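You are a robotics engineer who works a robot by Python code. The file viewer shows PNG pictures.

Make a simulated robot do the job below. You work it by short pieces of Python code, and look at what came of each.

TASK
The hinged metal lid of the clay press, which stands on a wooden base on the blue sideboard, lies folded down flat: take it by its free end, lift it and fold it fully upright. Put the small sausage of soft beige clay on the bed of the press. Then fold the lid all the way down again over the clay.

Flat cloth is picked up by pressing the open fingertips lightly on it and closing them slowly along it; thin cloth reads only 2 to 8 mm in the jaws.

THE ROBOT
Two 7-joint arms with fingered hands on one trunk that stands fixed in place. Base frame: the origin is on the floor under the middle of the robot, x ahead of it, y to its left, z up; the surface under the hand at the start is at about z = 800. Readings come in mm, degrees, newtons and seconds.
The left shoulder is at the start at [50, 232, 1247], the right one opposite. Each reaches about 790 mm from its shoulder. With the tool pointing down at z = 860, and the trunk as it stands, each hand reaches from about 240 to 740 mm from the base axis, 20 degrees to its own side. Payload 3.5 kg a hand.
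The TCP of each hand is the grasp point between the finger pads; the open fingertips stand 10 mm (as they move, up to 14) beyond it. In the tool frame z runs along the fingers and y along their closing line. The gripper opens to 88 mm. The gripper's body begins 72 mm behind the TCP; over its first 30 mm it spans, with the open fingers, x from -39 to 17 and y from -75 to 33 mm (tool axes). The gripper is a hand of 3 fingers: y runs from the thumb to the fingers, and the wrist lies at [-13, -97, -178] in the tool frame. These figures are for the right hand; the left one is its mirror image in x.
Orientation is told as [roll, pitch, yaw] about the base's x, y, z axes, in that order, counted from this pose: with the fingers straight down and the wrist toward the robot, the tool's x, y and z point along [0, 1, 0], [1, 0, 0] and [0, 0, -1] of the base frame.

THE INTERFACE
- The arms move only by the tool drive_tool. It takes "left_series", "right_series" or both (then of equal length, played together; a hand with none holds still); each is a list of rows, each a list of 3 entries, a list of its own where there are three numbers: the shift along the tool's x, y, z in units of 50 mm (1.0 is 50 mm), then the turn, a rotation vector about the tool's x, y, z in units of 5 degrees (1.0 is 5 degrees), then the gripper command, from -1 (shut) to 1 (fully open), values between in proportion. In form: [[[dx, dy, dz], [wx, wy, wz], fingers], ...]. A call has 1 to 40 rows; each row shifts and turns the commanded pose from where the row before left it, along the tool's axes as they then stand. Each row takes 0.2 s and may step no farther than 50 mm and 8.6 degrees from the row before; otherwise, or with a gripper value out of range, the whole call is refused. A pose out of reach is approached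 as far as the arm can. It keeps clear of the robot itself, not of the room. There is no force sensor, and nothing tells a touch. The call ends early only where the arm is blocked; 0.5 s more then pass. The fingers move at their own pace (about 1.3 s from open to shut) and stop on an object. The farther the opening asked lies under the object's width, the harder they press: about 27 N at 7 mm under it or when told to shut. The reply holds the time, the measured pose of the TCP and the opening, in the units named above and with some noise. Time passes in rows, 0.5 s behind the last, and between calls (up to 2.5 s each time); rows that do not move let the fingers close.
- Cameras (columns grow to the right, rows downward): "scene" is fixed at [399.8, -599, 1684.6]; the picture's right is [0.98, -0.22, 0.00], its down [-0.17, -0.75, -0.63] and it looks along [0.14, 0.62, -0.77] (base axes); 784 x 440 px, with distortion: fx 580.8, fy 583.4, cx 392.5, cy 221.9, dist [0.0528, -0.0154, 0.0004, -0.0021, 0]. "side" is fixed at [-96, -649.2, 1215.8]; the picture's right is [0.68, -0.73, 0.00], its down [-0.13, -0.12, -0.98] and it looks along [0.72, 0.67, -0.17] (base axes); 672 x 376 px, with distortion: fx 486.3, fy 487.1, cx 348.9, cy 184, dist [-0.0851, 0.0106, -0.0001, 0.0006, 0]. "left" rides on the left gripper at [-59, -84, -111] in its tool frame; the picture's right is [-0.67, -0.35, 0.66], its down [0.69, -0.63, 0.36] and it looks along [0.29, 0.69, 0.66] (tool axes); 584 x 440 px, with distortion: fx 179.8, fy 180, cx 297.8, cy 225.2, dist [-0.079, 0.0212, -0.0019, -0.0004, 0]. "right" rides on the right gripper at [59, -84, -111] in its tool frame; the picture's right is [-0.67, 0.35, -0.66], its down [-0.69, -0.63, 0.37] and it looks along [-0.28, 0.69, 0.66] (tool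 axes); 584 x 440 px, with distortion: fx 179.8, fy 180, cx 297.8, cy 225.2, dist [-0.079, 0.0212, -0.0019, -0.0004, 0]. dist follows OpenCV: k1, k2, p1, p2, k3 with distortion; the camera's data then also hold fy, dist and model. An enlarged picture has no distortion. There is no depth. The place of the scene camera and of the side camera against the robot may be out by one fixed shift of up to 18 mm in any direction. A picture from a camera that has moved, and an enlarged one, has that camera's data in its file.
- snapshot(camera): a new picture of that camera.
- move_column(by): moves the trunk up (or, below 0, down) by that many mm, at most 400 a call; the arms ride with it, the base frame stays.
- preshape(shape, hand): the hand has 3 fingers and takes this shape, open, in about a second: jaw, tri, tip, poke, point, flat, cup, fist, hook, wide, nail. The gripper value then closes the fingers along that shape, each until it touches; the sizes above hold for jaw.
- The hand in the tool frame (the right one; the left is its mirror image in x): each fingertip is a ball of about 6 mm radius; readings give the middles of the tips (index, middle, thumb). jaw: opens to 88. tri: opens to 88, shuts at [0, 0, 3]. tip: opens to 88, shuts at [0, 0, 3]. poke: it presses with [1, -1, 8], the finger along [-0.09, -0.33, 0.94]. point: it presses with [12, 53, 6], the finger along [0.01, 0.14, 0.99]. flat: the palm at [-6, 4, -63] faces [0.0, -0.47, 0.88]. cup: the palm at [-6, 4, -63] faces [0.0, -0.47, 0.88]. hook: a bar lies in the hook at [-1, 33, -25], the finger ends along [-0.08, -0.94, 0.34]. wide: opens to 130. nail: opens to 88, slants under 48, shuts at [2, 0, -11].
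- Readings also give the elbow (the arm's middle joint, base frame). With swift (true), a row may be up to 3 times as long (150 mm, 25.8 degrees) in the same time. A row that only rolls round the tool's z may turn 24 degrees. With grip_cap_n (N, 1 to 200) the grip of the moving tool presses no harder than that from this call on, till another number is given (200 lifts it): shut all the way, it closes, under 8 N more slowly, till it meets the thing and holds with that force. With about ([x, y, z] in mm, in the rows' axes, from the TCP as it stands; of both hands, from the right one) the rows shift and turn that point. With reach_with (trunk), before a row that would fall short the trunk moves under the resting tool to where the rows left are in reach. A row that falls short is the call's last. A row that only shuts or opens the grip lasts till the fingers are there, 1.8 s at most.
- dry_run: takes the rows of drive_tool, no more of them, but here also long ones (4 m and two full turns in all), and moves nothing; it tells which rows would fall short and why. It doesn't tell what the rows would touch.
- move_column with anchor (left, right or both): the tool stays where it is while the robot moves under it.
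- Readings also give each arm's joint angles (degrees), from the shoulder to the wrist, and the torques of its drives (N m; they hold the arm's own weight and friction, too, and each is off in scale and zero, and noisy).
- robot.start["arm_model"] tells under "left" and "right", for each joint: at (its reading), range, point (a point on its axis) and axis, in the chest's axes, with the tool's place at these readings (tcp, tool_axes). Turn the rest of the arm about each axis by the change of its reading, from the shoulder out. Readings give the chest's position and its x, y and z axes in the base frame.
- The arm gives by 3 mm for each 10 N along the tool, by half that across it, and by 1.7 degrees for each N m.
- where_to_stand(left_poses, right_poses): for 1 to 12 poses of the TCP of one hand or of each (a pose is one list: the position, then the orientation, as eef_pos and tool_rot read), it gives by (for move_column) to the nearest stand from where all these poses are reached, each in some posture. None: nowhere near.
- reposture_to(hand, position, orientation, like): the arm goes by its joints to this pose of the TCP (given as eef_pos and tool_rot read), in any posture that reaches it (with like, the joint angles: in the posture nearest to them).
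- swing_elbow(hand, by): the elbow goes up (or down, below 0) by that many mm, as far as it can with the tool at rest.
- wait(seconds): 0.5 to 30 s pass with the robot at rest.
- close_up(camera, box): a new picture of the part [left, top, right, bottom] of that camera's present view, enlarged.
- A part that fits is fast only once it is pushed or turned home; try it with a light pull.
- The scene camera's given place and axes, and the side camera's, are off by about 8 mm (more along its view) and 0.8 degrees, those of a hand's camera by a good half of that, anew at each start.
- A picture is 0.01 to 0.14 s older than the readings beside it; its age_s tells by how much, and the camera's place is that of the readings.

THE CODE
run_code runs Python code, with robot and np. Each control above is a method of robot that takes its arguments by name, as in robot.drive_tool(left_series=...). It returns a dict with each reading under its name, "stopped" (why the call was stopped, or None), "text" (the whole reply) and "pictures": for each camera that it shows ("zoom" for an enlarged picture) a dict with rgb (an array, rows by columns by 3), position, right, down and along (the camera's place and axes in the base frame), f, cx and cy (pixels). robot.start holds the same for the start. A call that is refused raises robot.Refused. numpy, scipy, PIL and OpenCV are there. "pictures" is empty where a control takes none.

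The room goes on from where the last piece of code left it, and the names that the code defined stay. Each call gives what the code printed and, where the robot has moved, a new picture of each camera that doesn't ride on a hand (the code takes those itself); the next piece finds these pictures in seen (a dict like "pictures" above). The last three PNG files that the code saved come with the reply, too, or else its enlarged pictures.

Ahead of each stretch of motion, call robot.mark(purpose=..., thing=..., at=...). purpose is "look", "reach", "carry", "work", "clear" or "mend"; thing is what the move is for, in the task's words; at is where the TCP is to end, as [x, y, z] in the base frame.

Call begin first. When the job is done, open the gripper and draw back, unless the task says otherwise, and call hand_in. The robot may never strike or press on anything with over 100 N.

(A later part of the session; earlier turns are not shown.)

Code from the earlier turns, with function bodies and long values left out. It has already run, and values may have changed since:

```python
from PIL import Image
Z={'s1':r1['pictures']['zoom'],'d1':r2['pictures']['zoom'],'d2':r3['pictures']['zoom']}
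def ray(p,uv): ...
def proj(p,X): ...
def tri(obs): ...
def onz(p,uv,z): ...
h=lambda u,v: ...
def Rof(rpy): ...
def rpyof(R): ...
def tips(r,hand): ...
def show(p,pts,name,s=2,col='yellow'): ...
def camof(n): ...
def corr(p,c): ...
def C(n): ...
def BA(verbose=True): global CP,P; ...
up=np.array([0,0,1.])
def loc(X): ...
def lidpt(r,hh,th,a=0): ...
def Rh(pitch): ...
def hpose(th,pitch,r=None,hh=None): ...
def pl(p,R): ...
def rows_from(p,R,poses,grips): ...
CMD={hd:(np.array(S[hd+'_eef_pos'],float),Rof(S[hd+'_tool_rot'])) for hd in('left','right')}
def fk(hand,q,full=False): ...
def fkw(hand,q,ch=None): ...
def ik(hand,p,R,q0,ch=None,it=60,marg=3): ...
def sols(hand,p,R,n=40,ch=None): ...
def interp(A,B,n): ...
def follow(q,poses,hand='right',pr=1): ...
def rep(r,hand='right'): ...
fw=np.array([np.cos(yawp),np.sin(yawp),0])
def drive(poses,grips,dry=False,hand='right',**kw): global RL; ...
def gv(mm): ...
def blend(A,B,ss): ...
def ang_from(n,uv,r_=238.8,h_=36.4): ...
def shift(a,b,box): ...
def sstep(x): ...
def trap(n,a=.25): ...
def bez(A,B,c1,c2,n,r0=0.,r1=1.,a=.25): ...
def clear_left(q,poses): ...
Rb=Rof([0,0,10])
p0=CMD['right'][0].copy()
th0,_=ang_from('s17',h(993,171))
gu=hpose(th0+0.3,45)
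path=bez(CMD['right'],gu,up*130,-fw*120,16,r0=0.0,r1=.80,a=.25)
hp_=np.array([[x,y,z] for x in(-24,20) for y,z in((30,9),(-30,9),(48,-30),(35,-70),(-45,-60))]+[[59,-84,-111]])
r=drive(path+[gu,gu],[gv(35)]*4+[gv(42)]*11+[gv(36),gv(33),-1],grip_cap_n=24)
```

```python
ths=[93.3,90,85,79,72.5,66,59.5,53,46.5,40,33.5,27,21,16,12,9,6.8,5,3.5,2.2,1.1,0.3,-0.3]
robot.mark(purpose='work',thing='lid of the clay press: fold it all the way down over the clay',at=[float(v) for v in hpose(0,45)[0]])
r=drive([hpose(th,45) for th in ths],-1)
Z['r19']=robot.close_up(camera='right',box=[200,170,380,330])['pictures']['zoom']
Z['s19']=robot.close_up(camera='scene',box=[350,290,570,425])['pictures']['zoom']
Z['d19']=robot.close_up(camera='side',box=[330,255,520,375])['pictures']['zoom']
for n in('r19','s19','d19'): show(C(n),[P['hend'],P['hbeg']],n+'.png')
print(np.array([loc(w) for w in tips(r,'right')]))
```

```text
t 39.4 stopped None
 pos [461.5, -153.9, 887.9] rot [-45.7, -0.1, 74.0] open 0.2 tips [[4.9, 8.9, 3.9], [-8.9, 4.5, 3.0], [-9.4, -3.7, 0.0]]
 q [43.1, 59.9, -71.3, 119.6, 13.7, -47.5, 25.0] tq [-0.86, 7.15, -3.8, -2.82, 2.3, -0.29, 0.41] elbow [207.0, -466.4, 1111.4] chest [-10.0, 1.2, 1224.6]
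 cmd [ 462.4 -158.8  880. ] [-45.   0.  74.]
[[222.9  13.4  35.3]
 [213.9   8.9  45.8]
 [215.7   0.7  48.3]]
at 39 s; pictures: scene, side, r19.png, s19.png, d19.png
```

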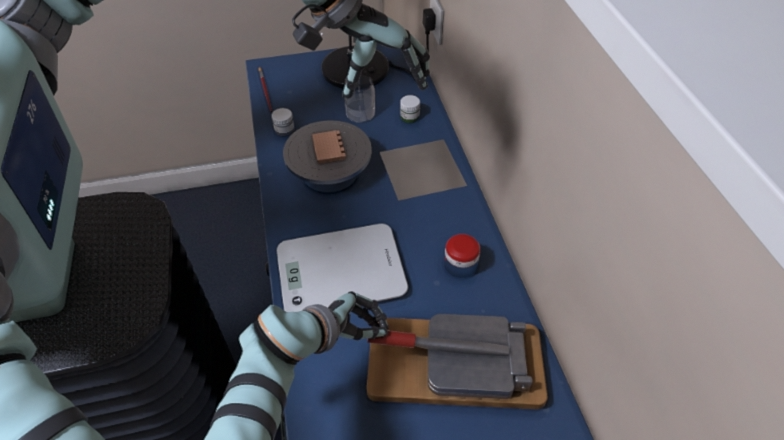

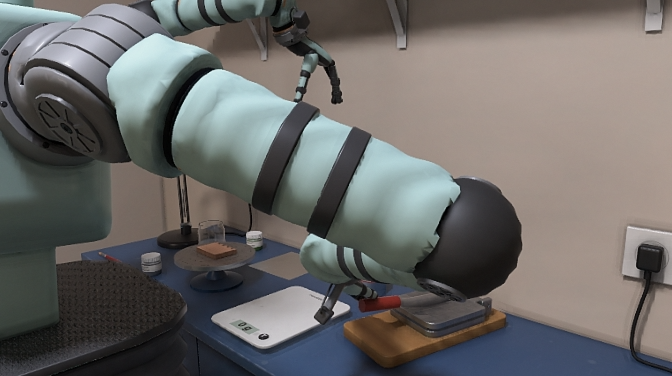

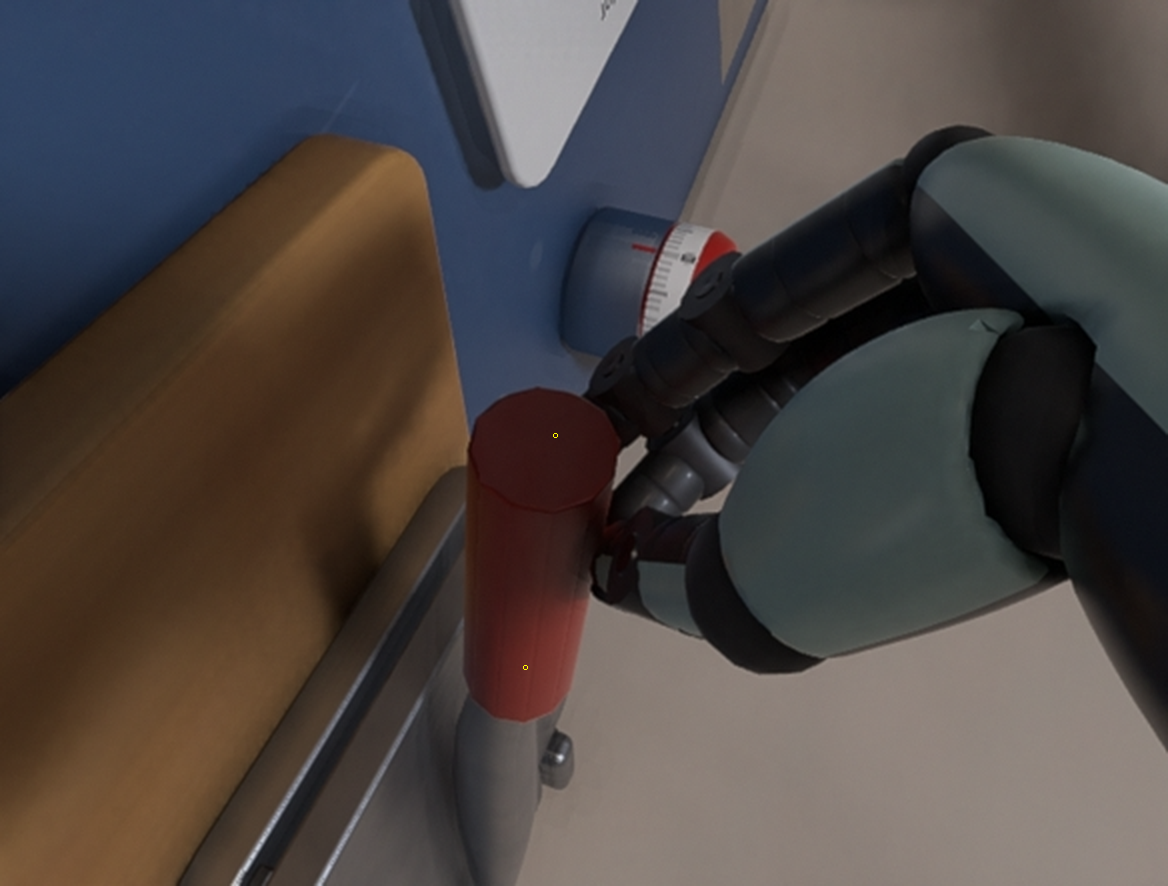

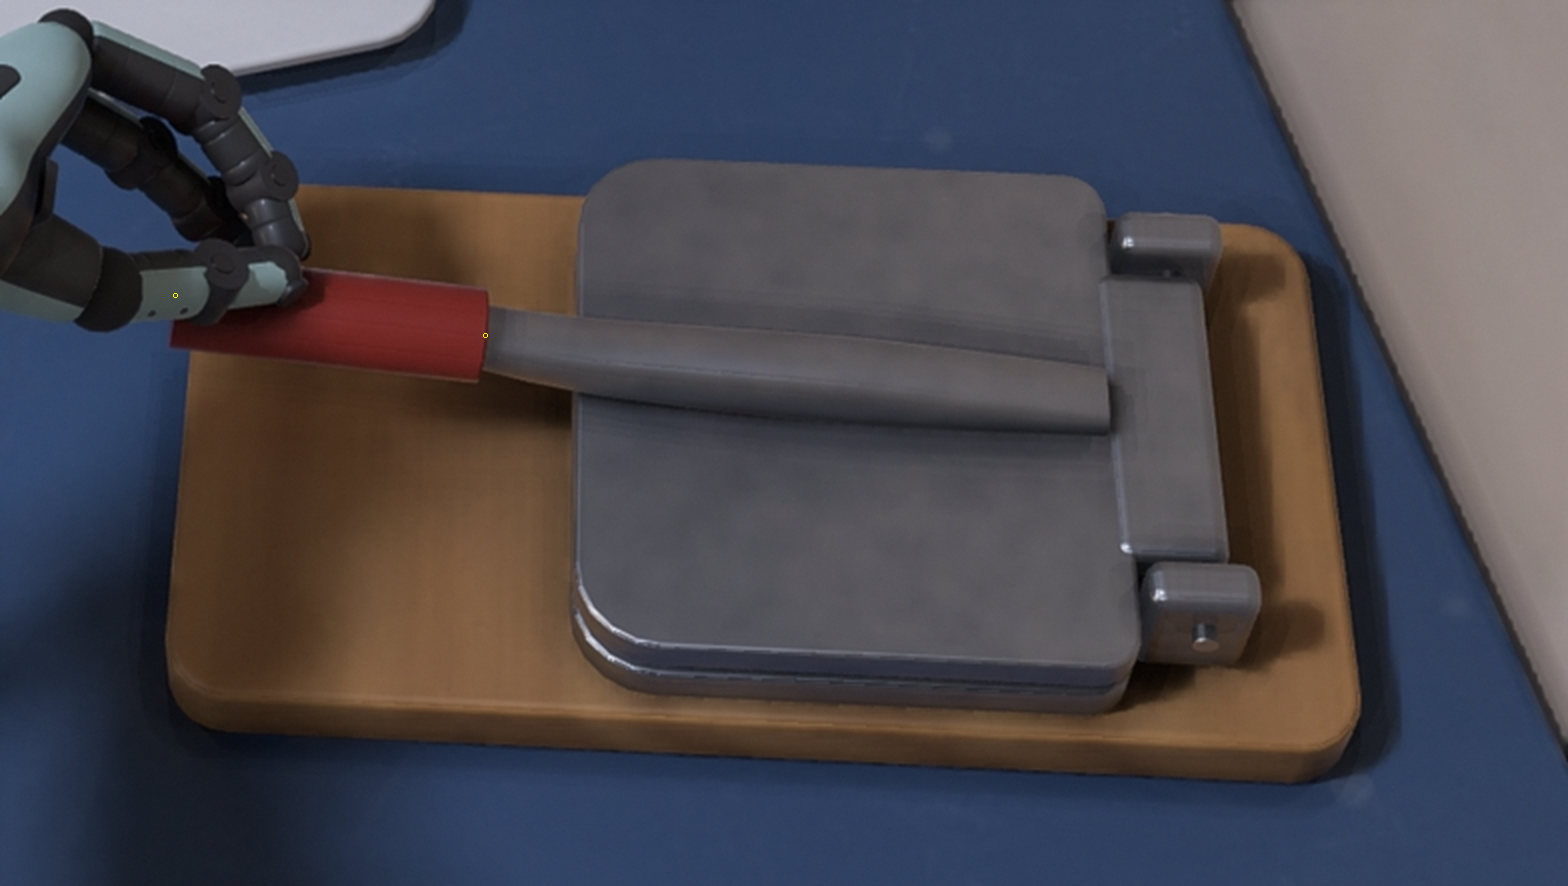

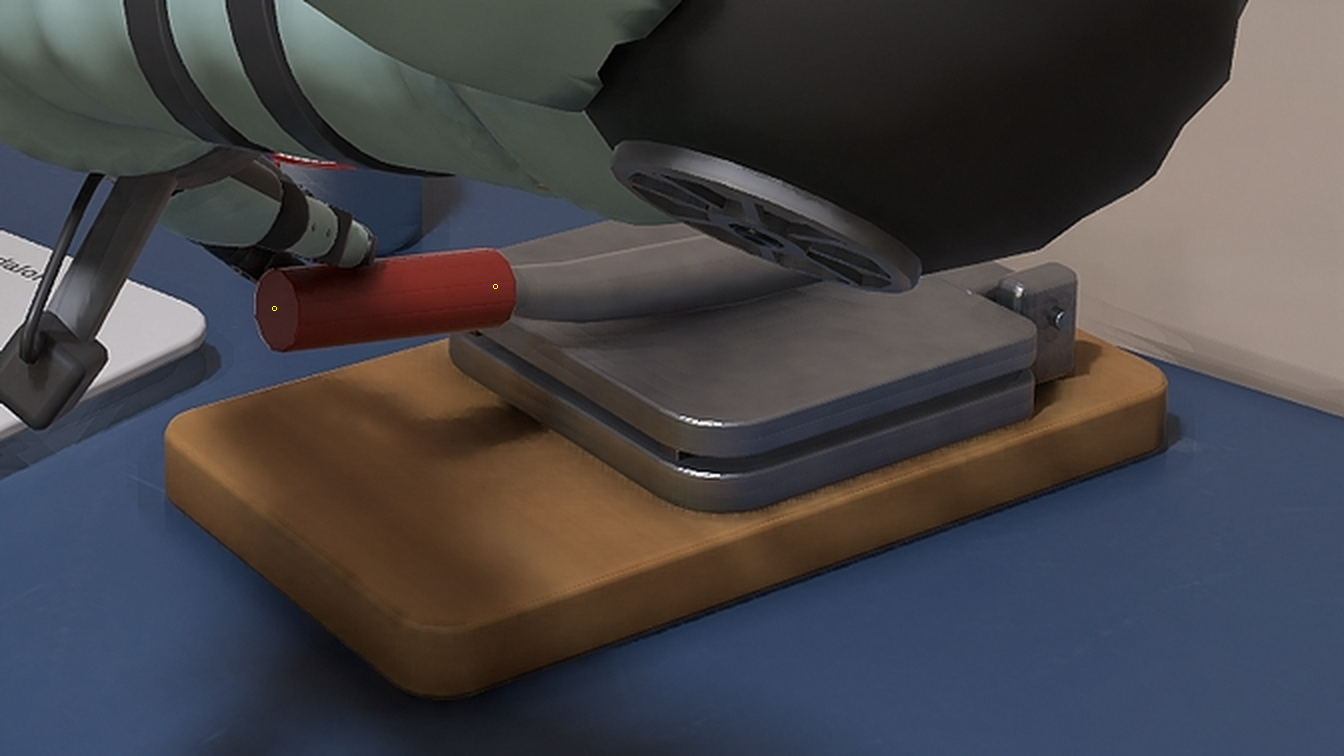

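```python
p0,R_=CMD['right'];p0=p0.copy()
path=[(p0+up*dz-fw*db,R_) for dz,db in((7,0),(18,0),(34,3),(56,9),(80,17),(100,24),(112,28),(116,30))]
t=drive(path,1,dry=True)
if 'short' not in t:
    robot.mark(purpose='clear',thing='lid of the clay press (folded down over the clay)',at=[float(v) for v in path[-1][0]])
    r=drive(path,[-1,-1,-.5,.2,1,1,1,1])
    Z['s20']=robot.close_up(camera='scene',box=[350,290,570,425])['pictures']['zoom']
    Z['d20']=robot.close_up(camera='side',box=[330,255,520,375])['pictures']['zoom']
    Z['d21']=robot.close_up(camera='side',box=[400,270,512,340])['pictures']['zoom']
    Image.fromarray(np.vstack([Z['d3']['rgb'],Z['d21']['rgb']])).resize((1008,1134),Image.LANCZOS).save('cmp.png')
    for n in('s20','d20'): show(C(n),[P['hend'],P['hbeg']],n+'.png')
    print('handle end',shift('d1','d20',(120,130,160,180)),'base corner',shift('d1','d20',(180,300,250,355)))
    print('lid corner',shift('d3','d21',(160,270,240,305)),'bed corner',shift('d3','d21',(160,320,240,362)))
```

```text
8 rows 25.3 0.0 every row is in reach
right fingertips at the last pose, as now bent (base frame): [[436.0, -142.0, 989.0], [443.0, -148.0, 1000.0], [440.0, -156.0, 1003.0]]
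t 42.2 stopped None
 pos [434.3, -151.1, 995.4] rot [-44.9, 0.0, 74.0] open 82.4 tips [[5.6, 48.8, 3.0], [-8.5, 49.9, 2.9], [-0.3, -50.4, 1.6]]
 q [53.4, 69.5, -67.1, 137.6, 34.9, -61.6, 27.5] tq [9.49, 6.02, 5.13, 2.13, -0.24, 0.08, -0.02] elbow [213.5, -482.4, 1177.9] chest [-7.2, -1.2, 1226.0]
 cmd [ 433.6 -150.5  996. ] [-45.   0.  74.]
handle end (np.float32(9.98), np.float32(3.47), 0.61) base corner (12, 8, 0.9546852111816406)
lid corner (12, 2, 0.800137996673584) bed corner (12, 5, 0.8044374585151672)
at 42 s; pictures: scene, side, cmp.png, s20.png, d20.png
```

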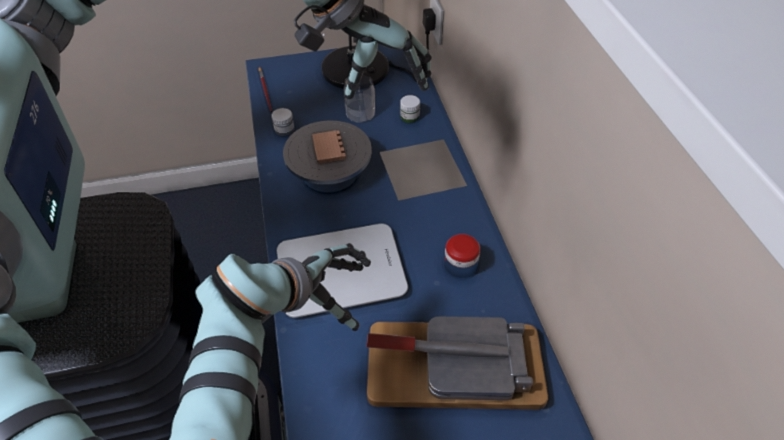

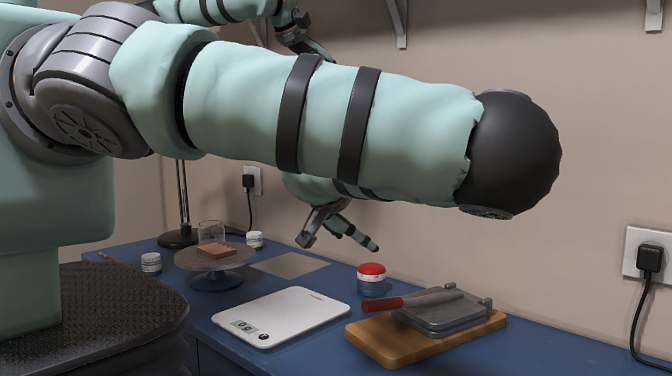

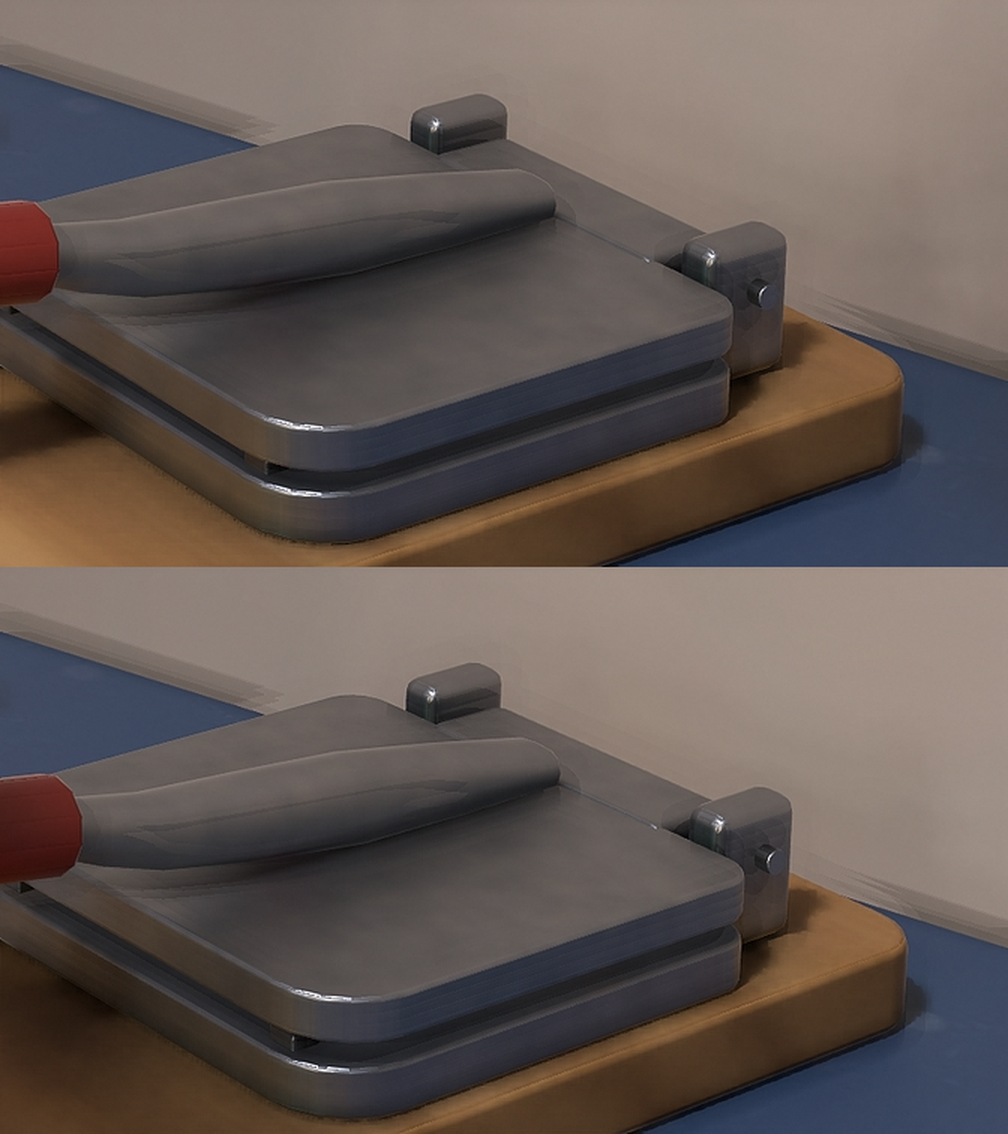

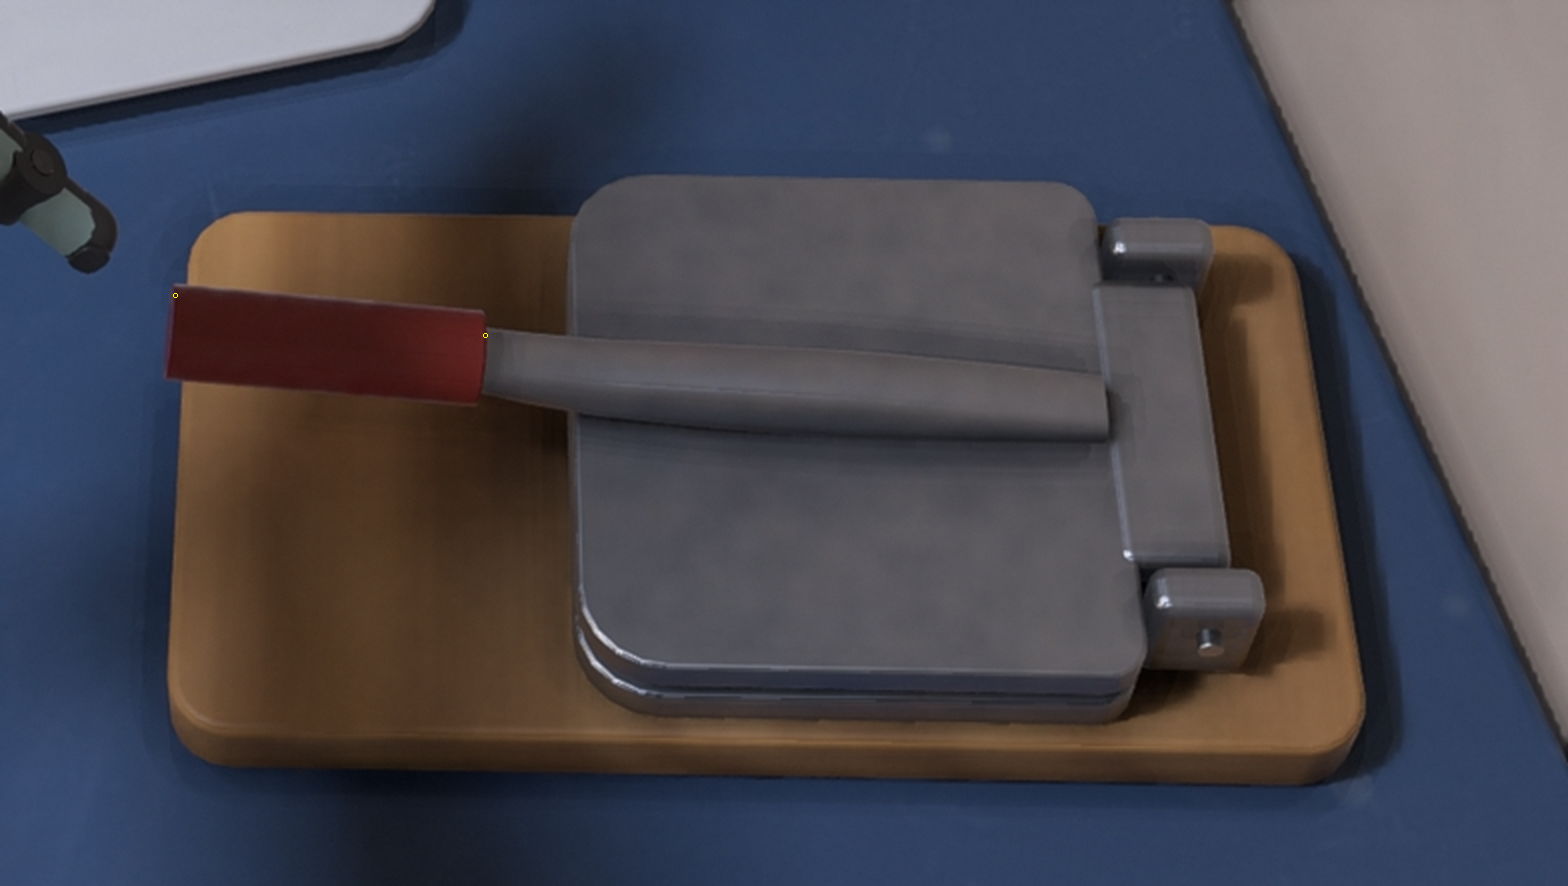

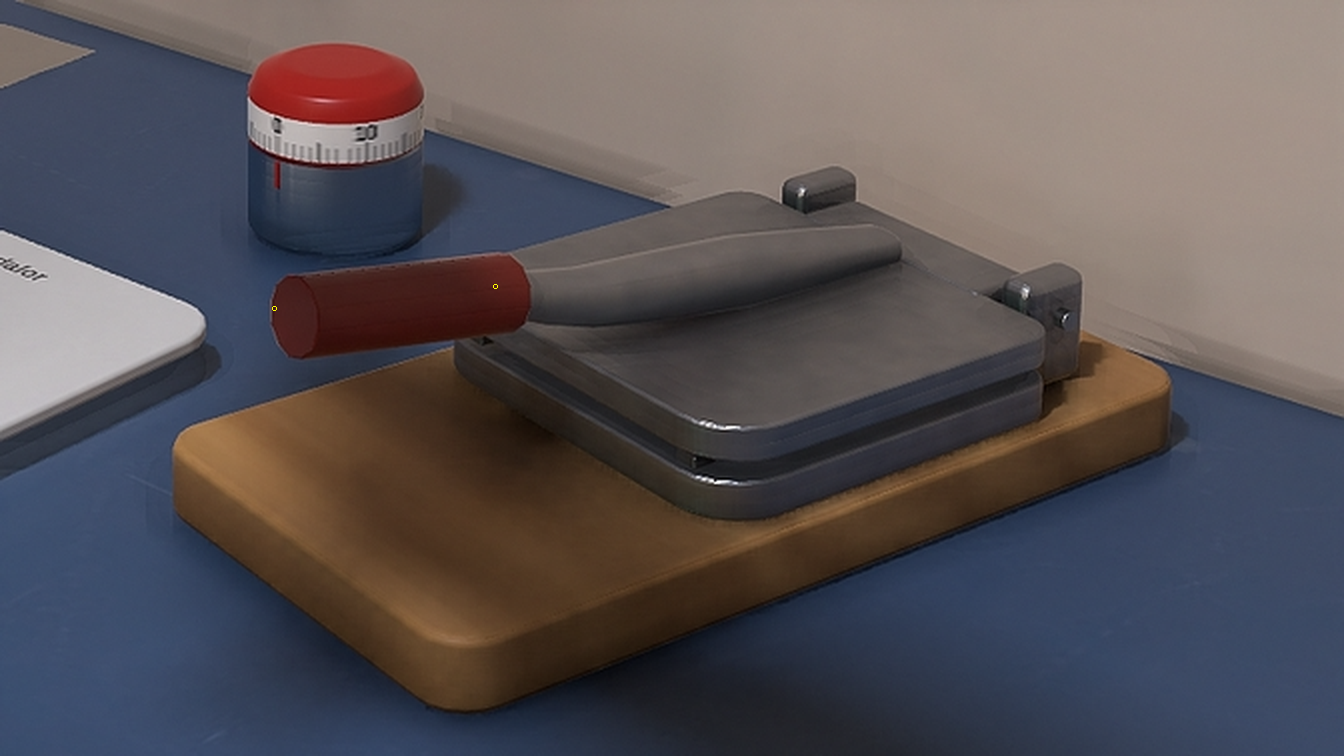

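```python
he,e1=tri([(C('s20'),h(173,331)),(C('d20'),h(295,316))]);pr,e2=tri([(C('s20'),h(1209,641)),(C('d20'),h(1064,316))])
he0,_=tri([(C('s1'),(86.5,148)),(C('d1'),(136,154))]);pr0,_=tri([(C('s1'),(600,320)),(C('d1'),(529,158))])
print('handle end',he0,he,he-he0,e1,'pin',pr-pr0,e2)
yw=lambda a,b:np.degrees(np.arctan2((a-b)[1],(a-b)[0]));print('turn',yw(pr,he)-yw(pr0,he0),'lid angle',np.degrees((he-he0)[2]/239))
Z['right2']=robot.snapshot(camera='right')['pictures']['right'];show(C('right2'),[],'a.png')
Z['scene2']=robot.snapshot(camera='scene')['pictures']['scene']
Image.fromarray(np.vstack([Z['scene0']['rgb'],Z['scene2']['rgb']])).save('b.png')
```

```text
handle end [ 443.8 -153.6  882.8] [ 441.9 -163.3  884.3] [-1.9 -9.7  1.5] [0.2 0.2] pin [ 2.  -0.6 -0.2] [0.3 0.3]
turn 2.301008583007903 lid angle 0.35423521871642993
at 42 s; pictures: a.png, b.png
```

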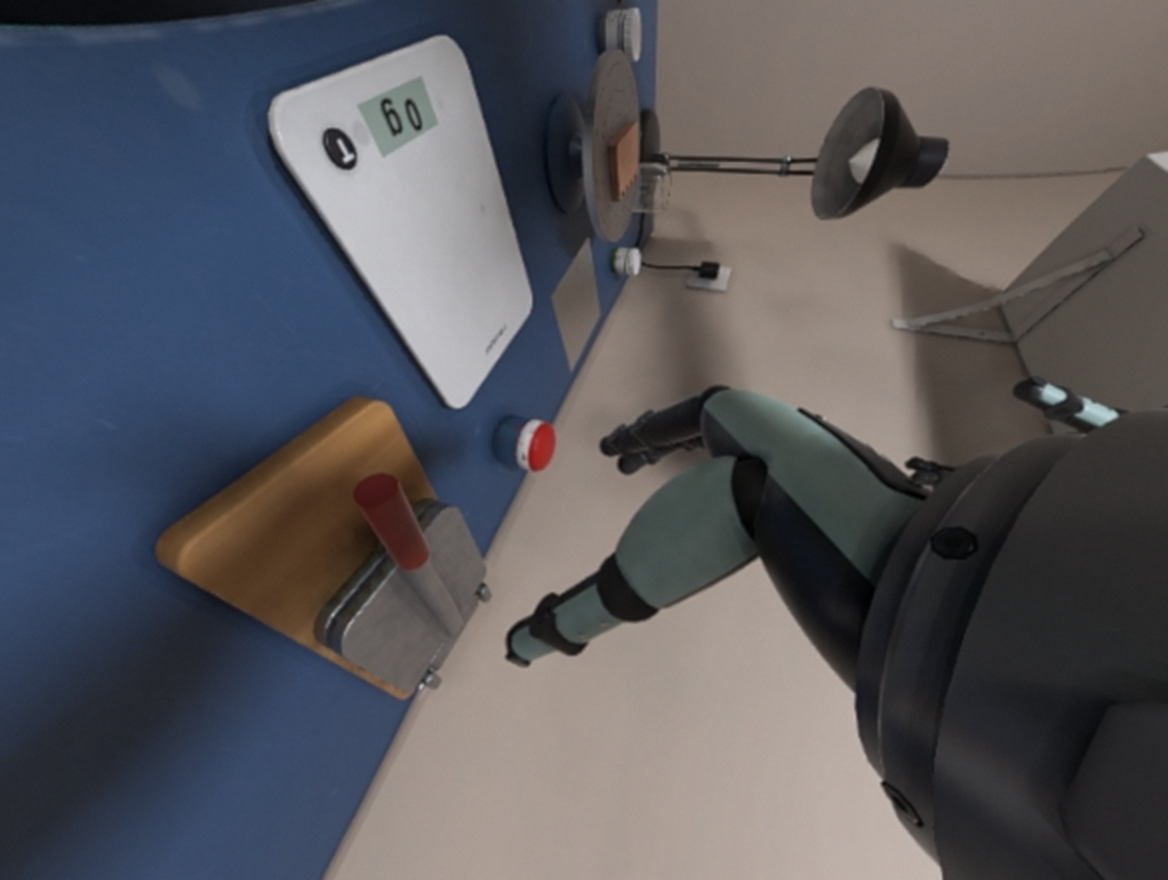

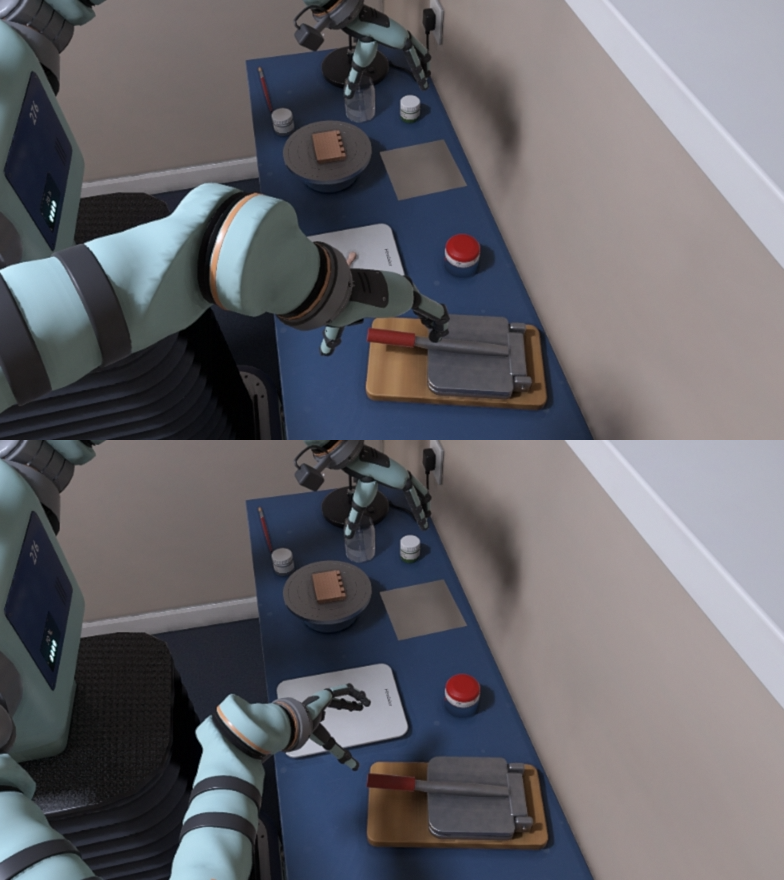

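Request:
hand_in()

```text
Handed in.
```

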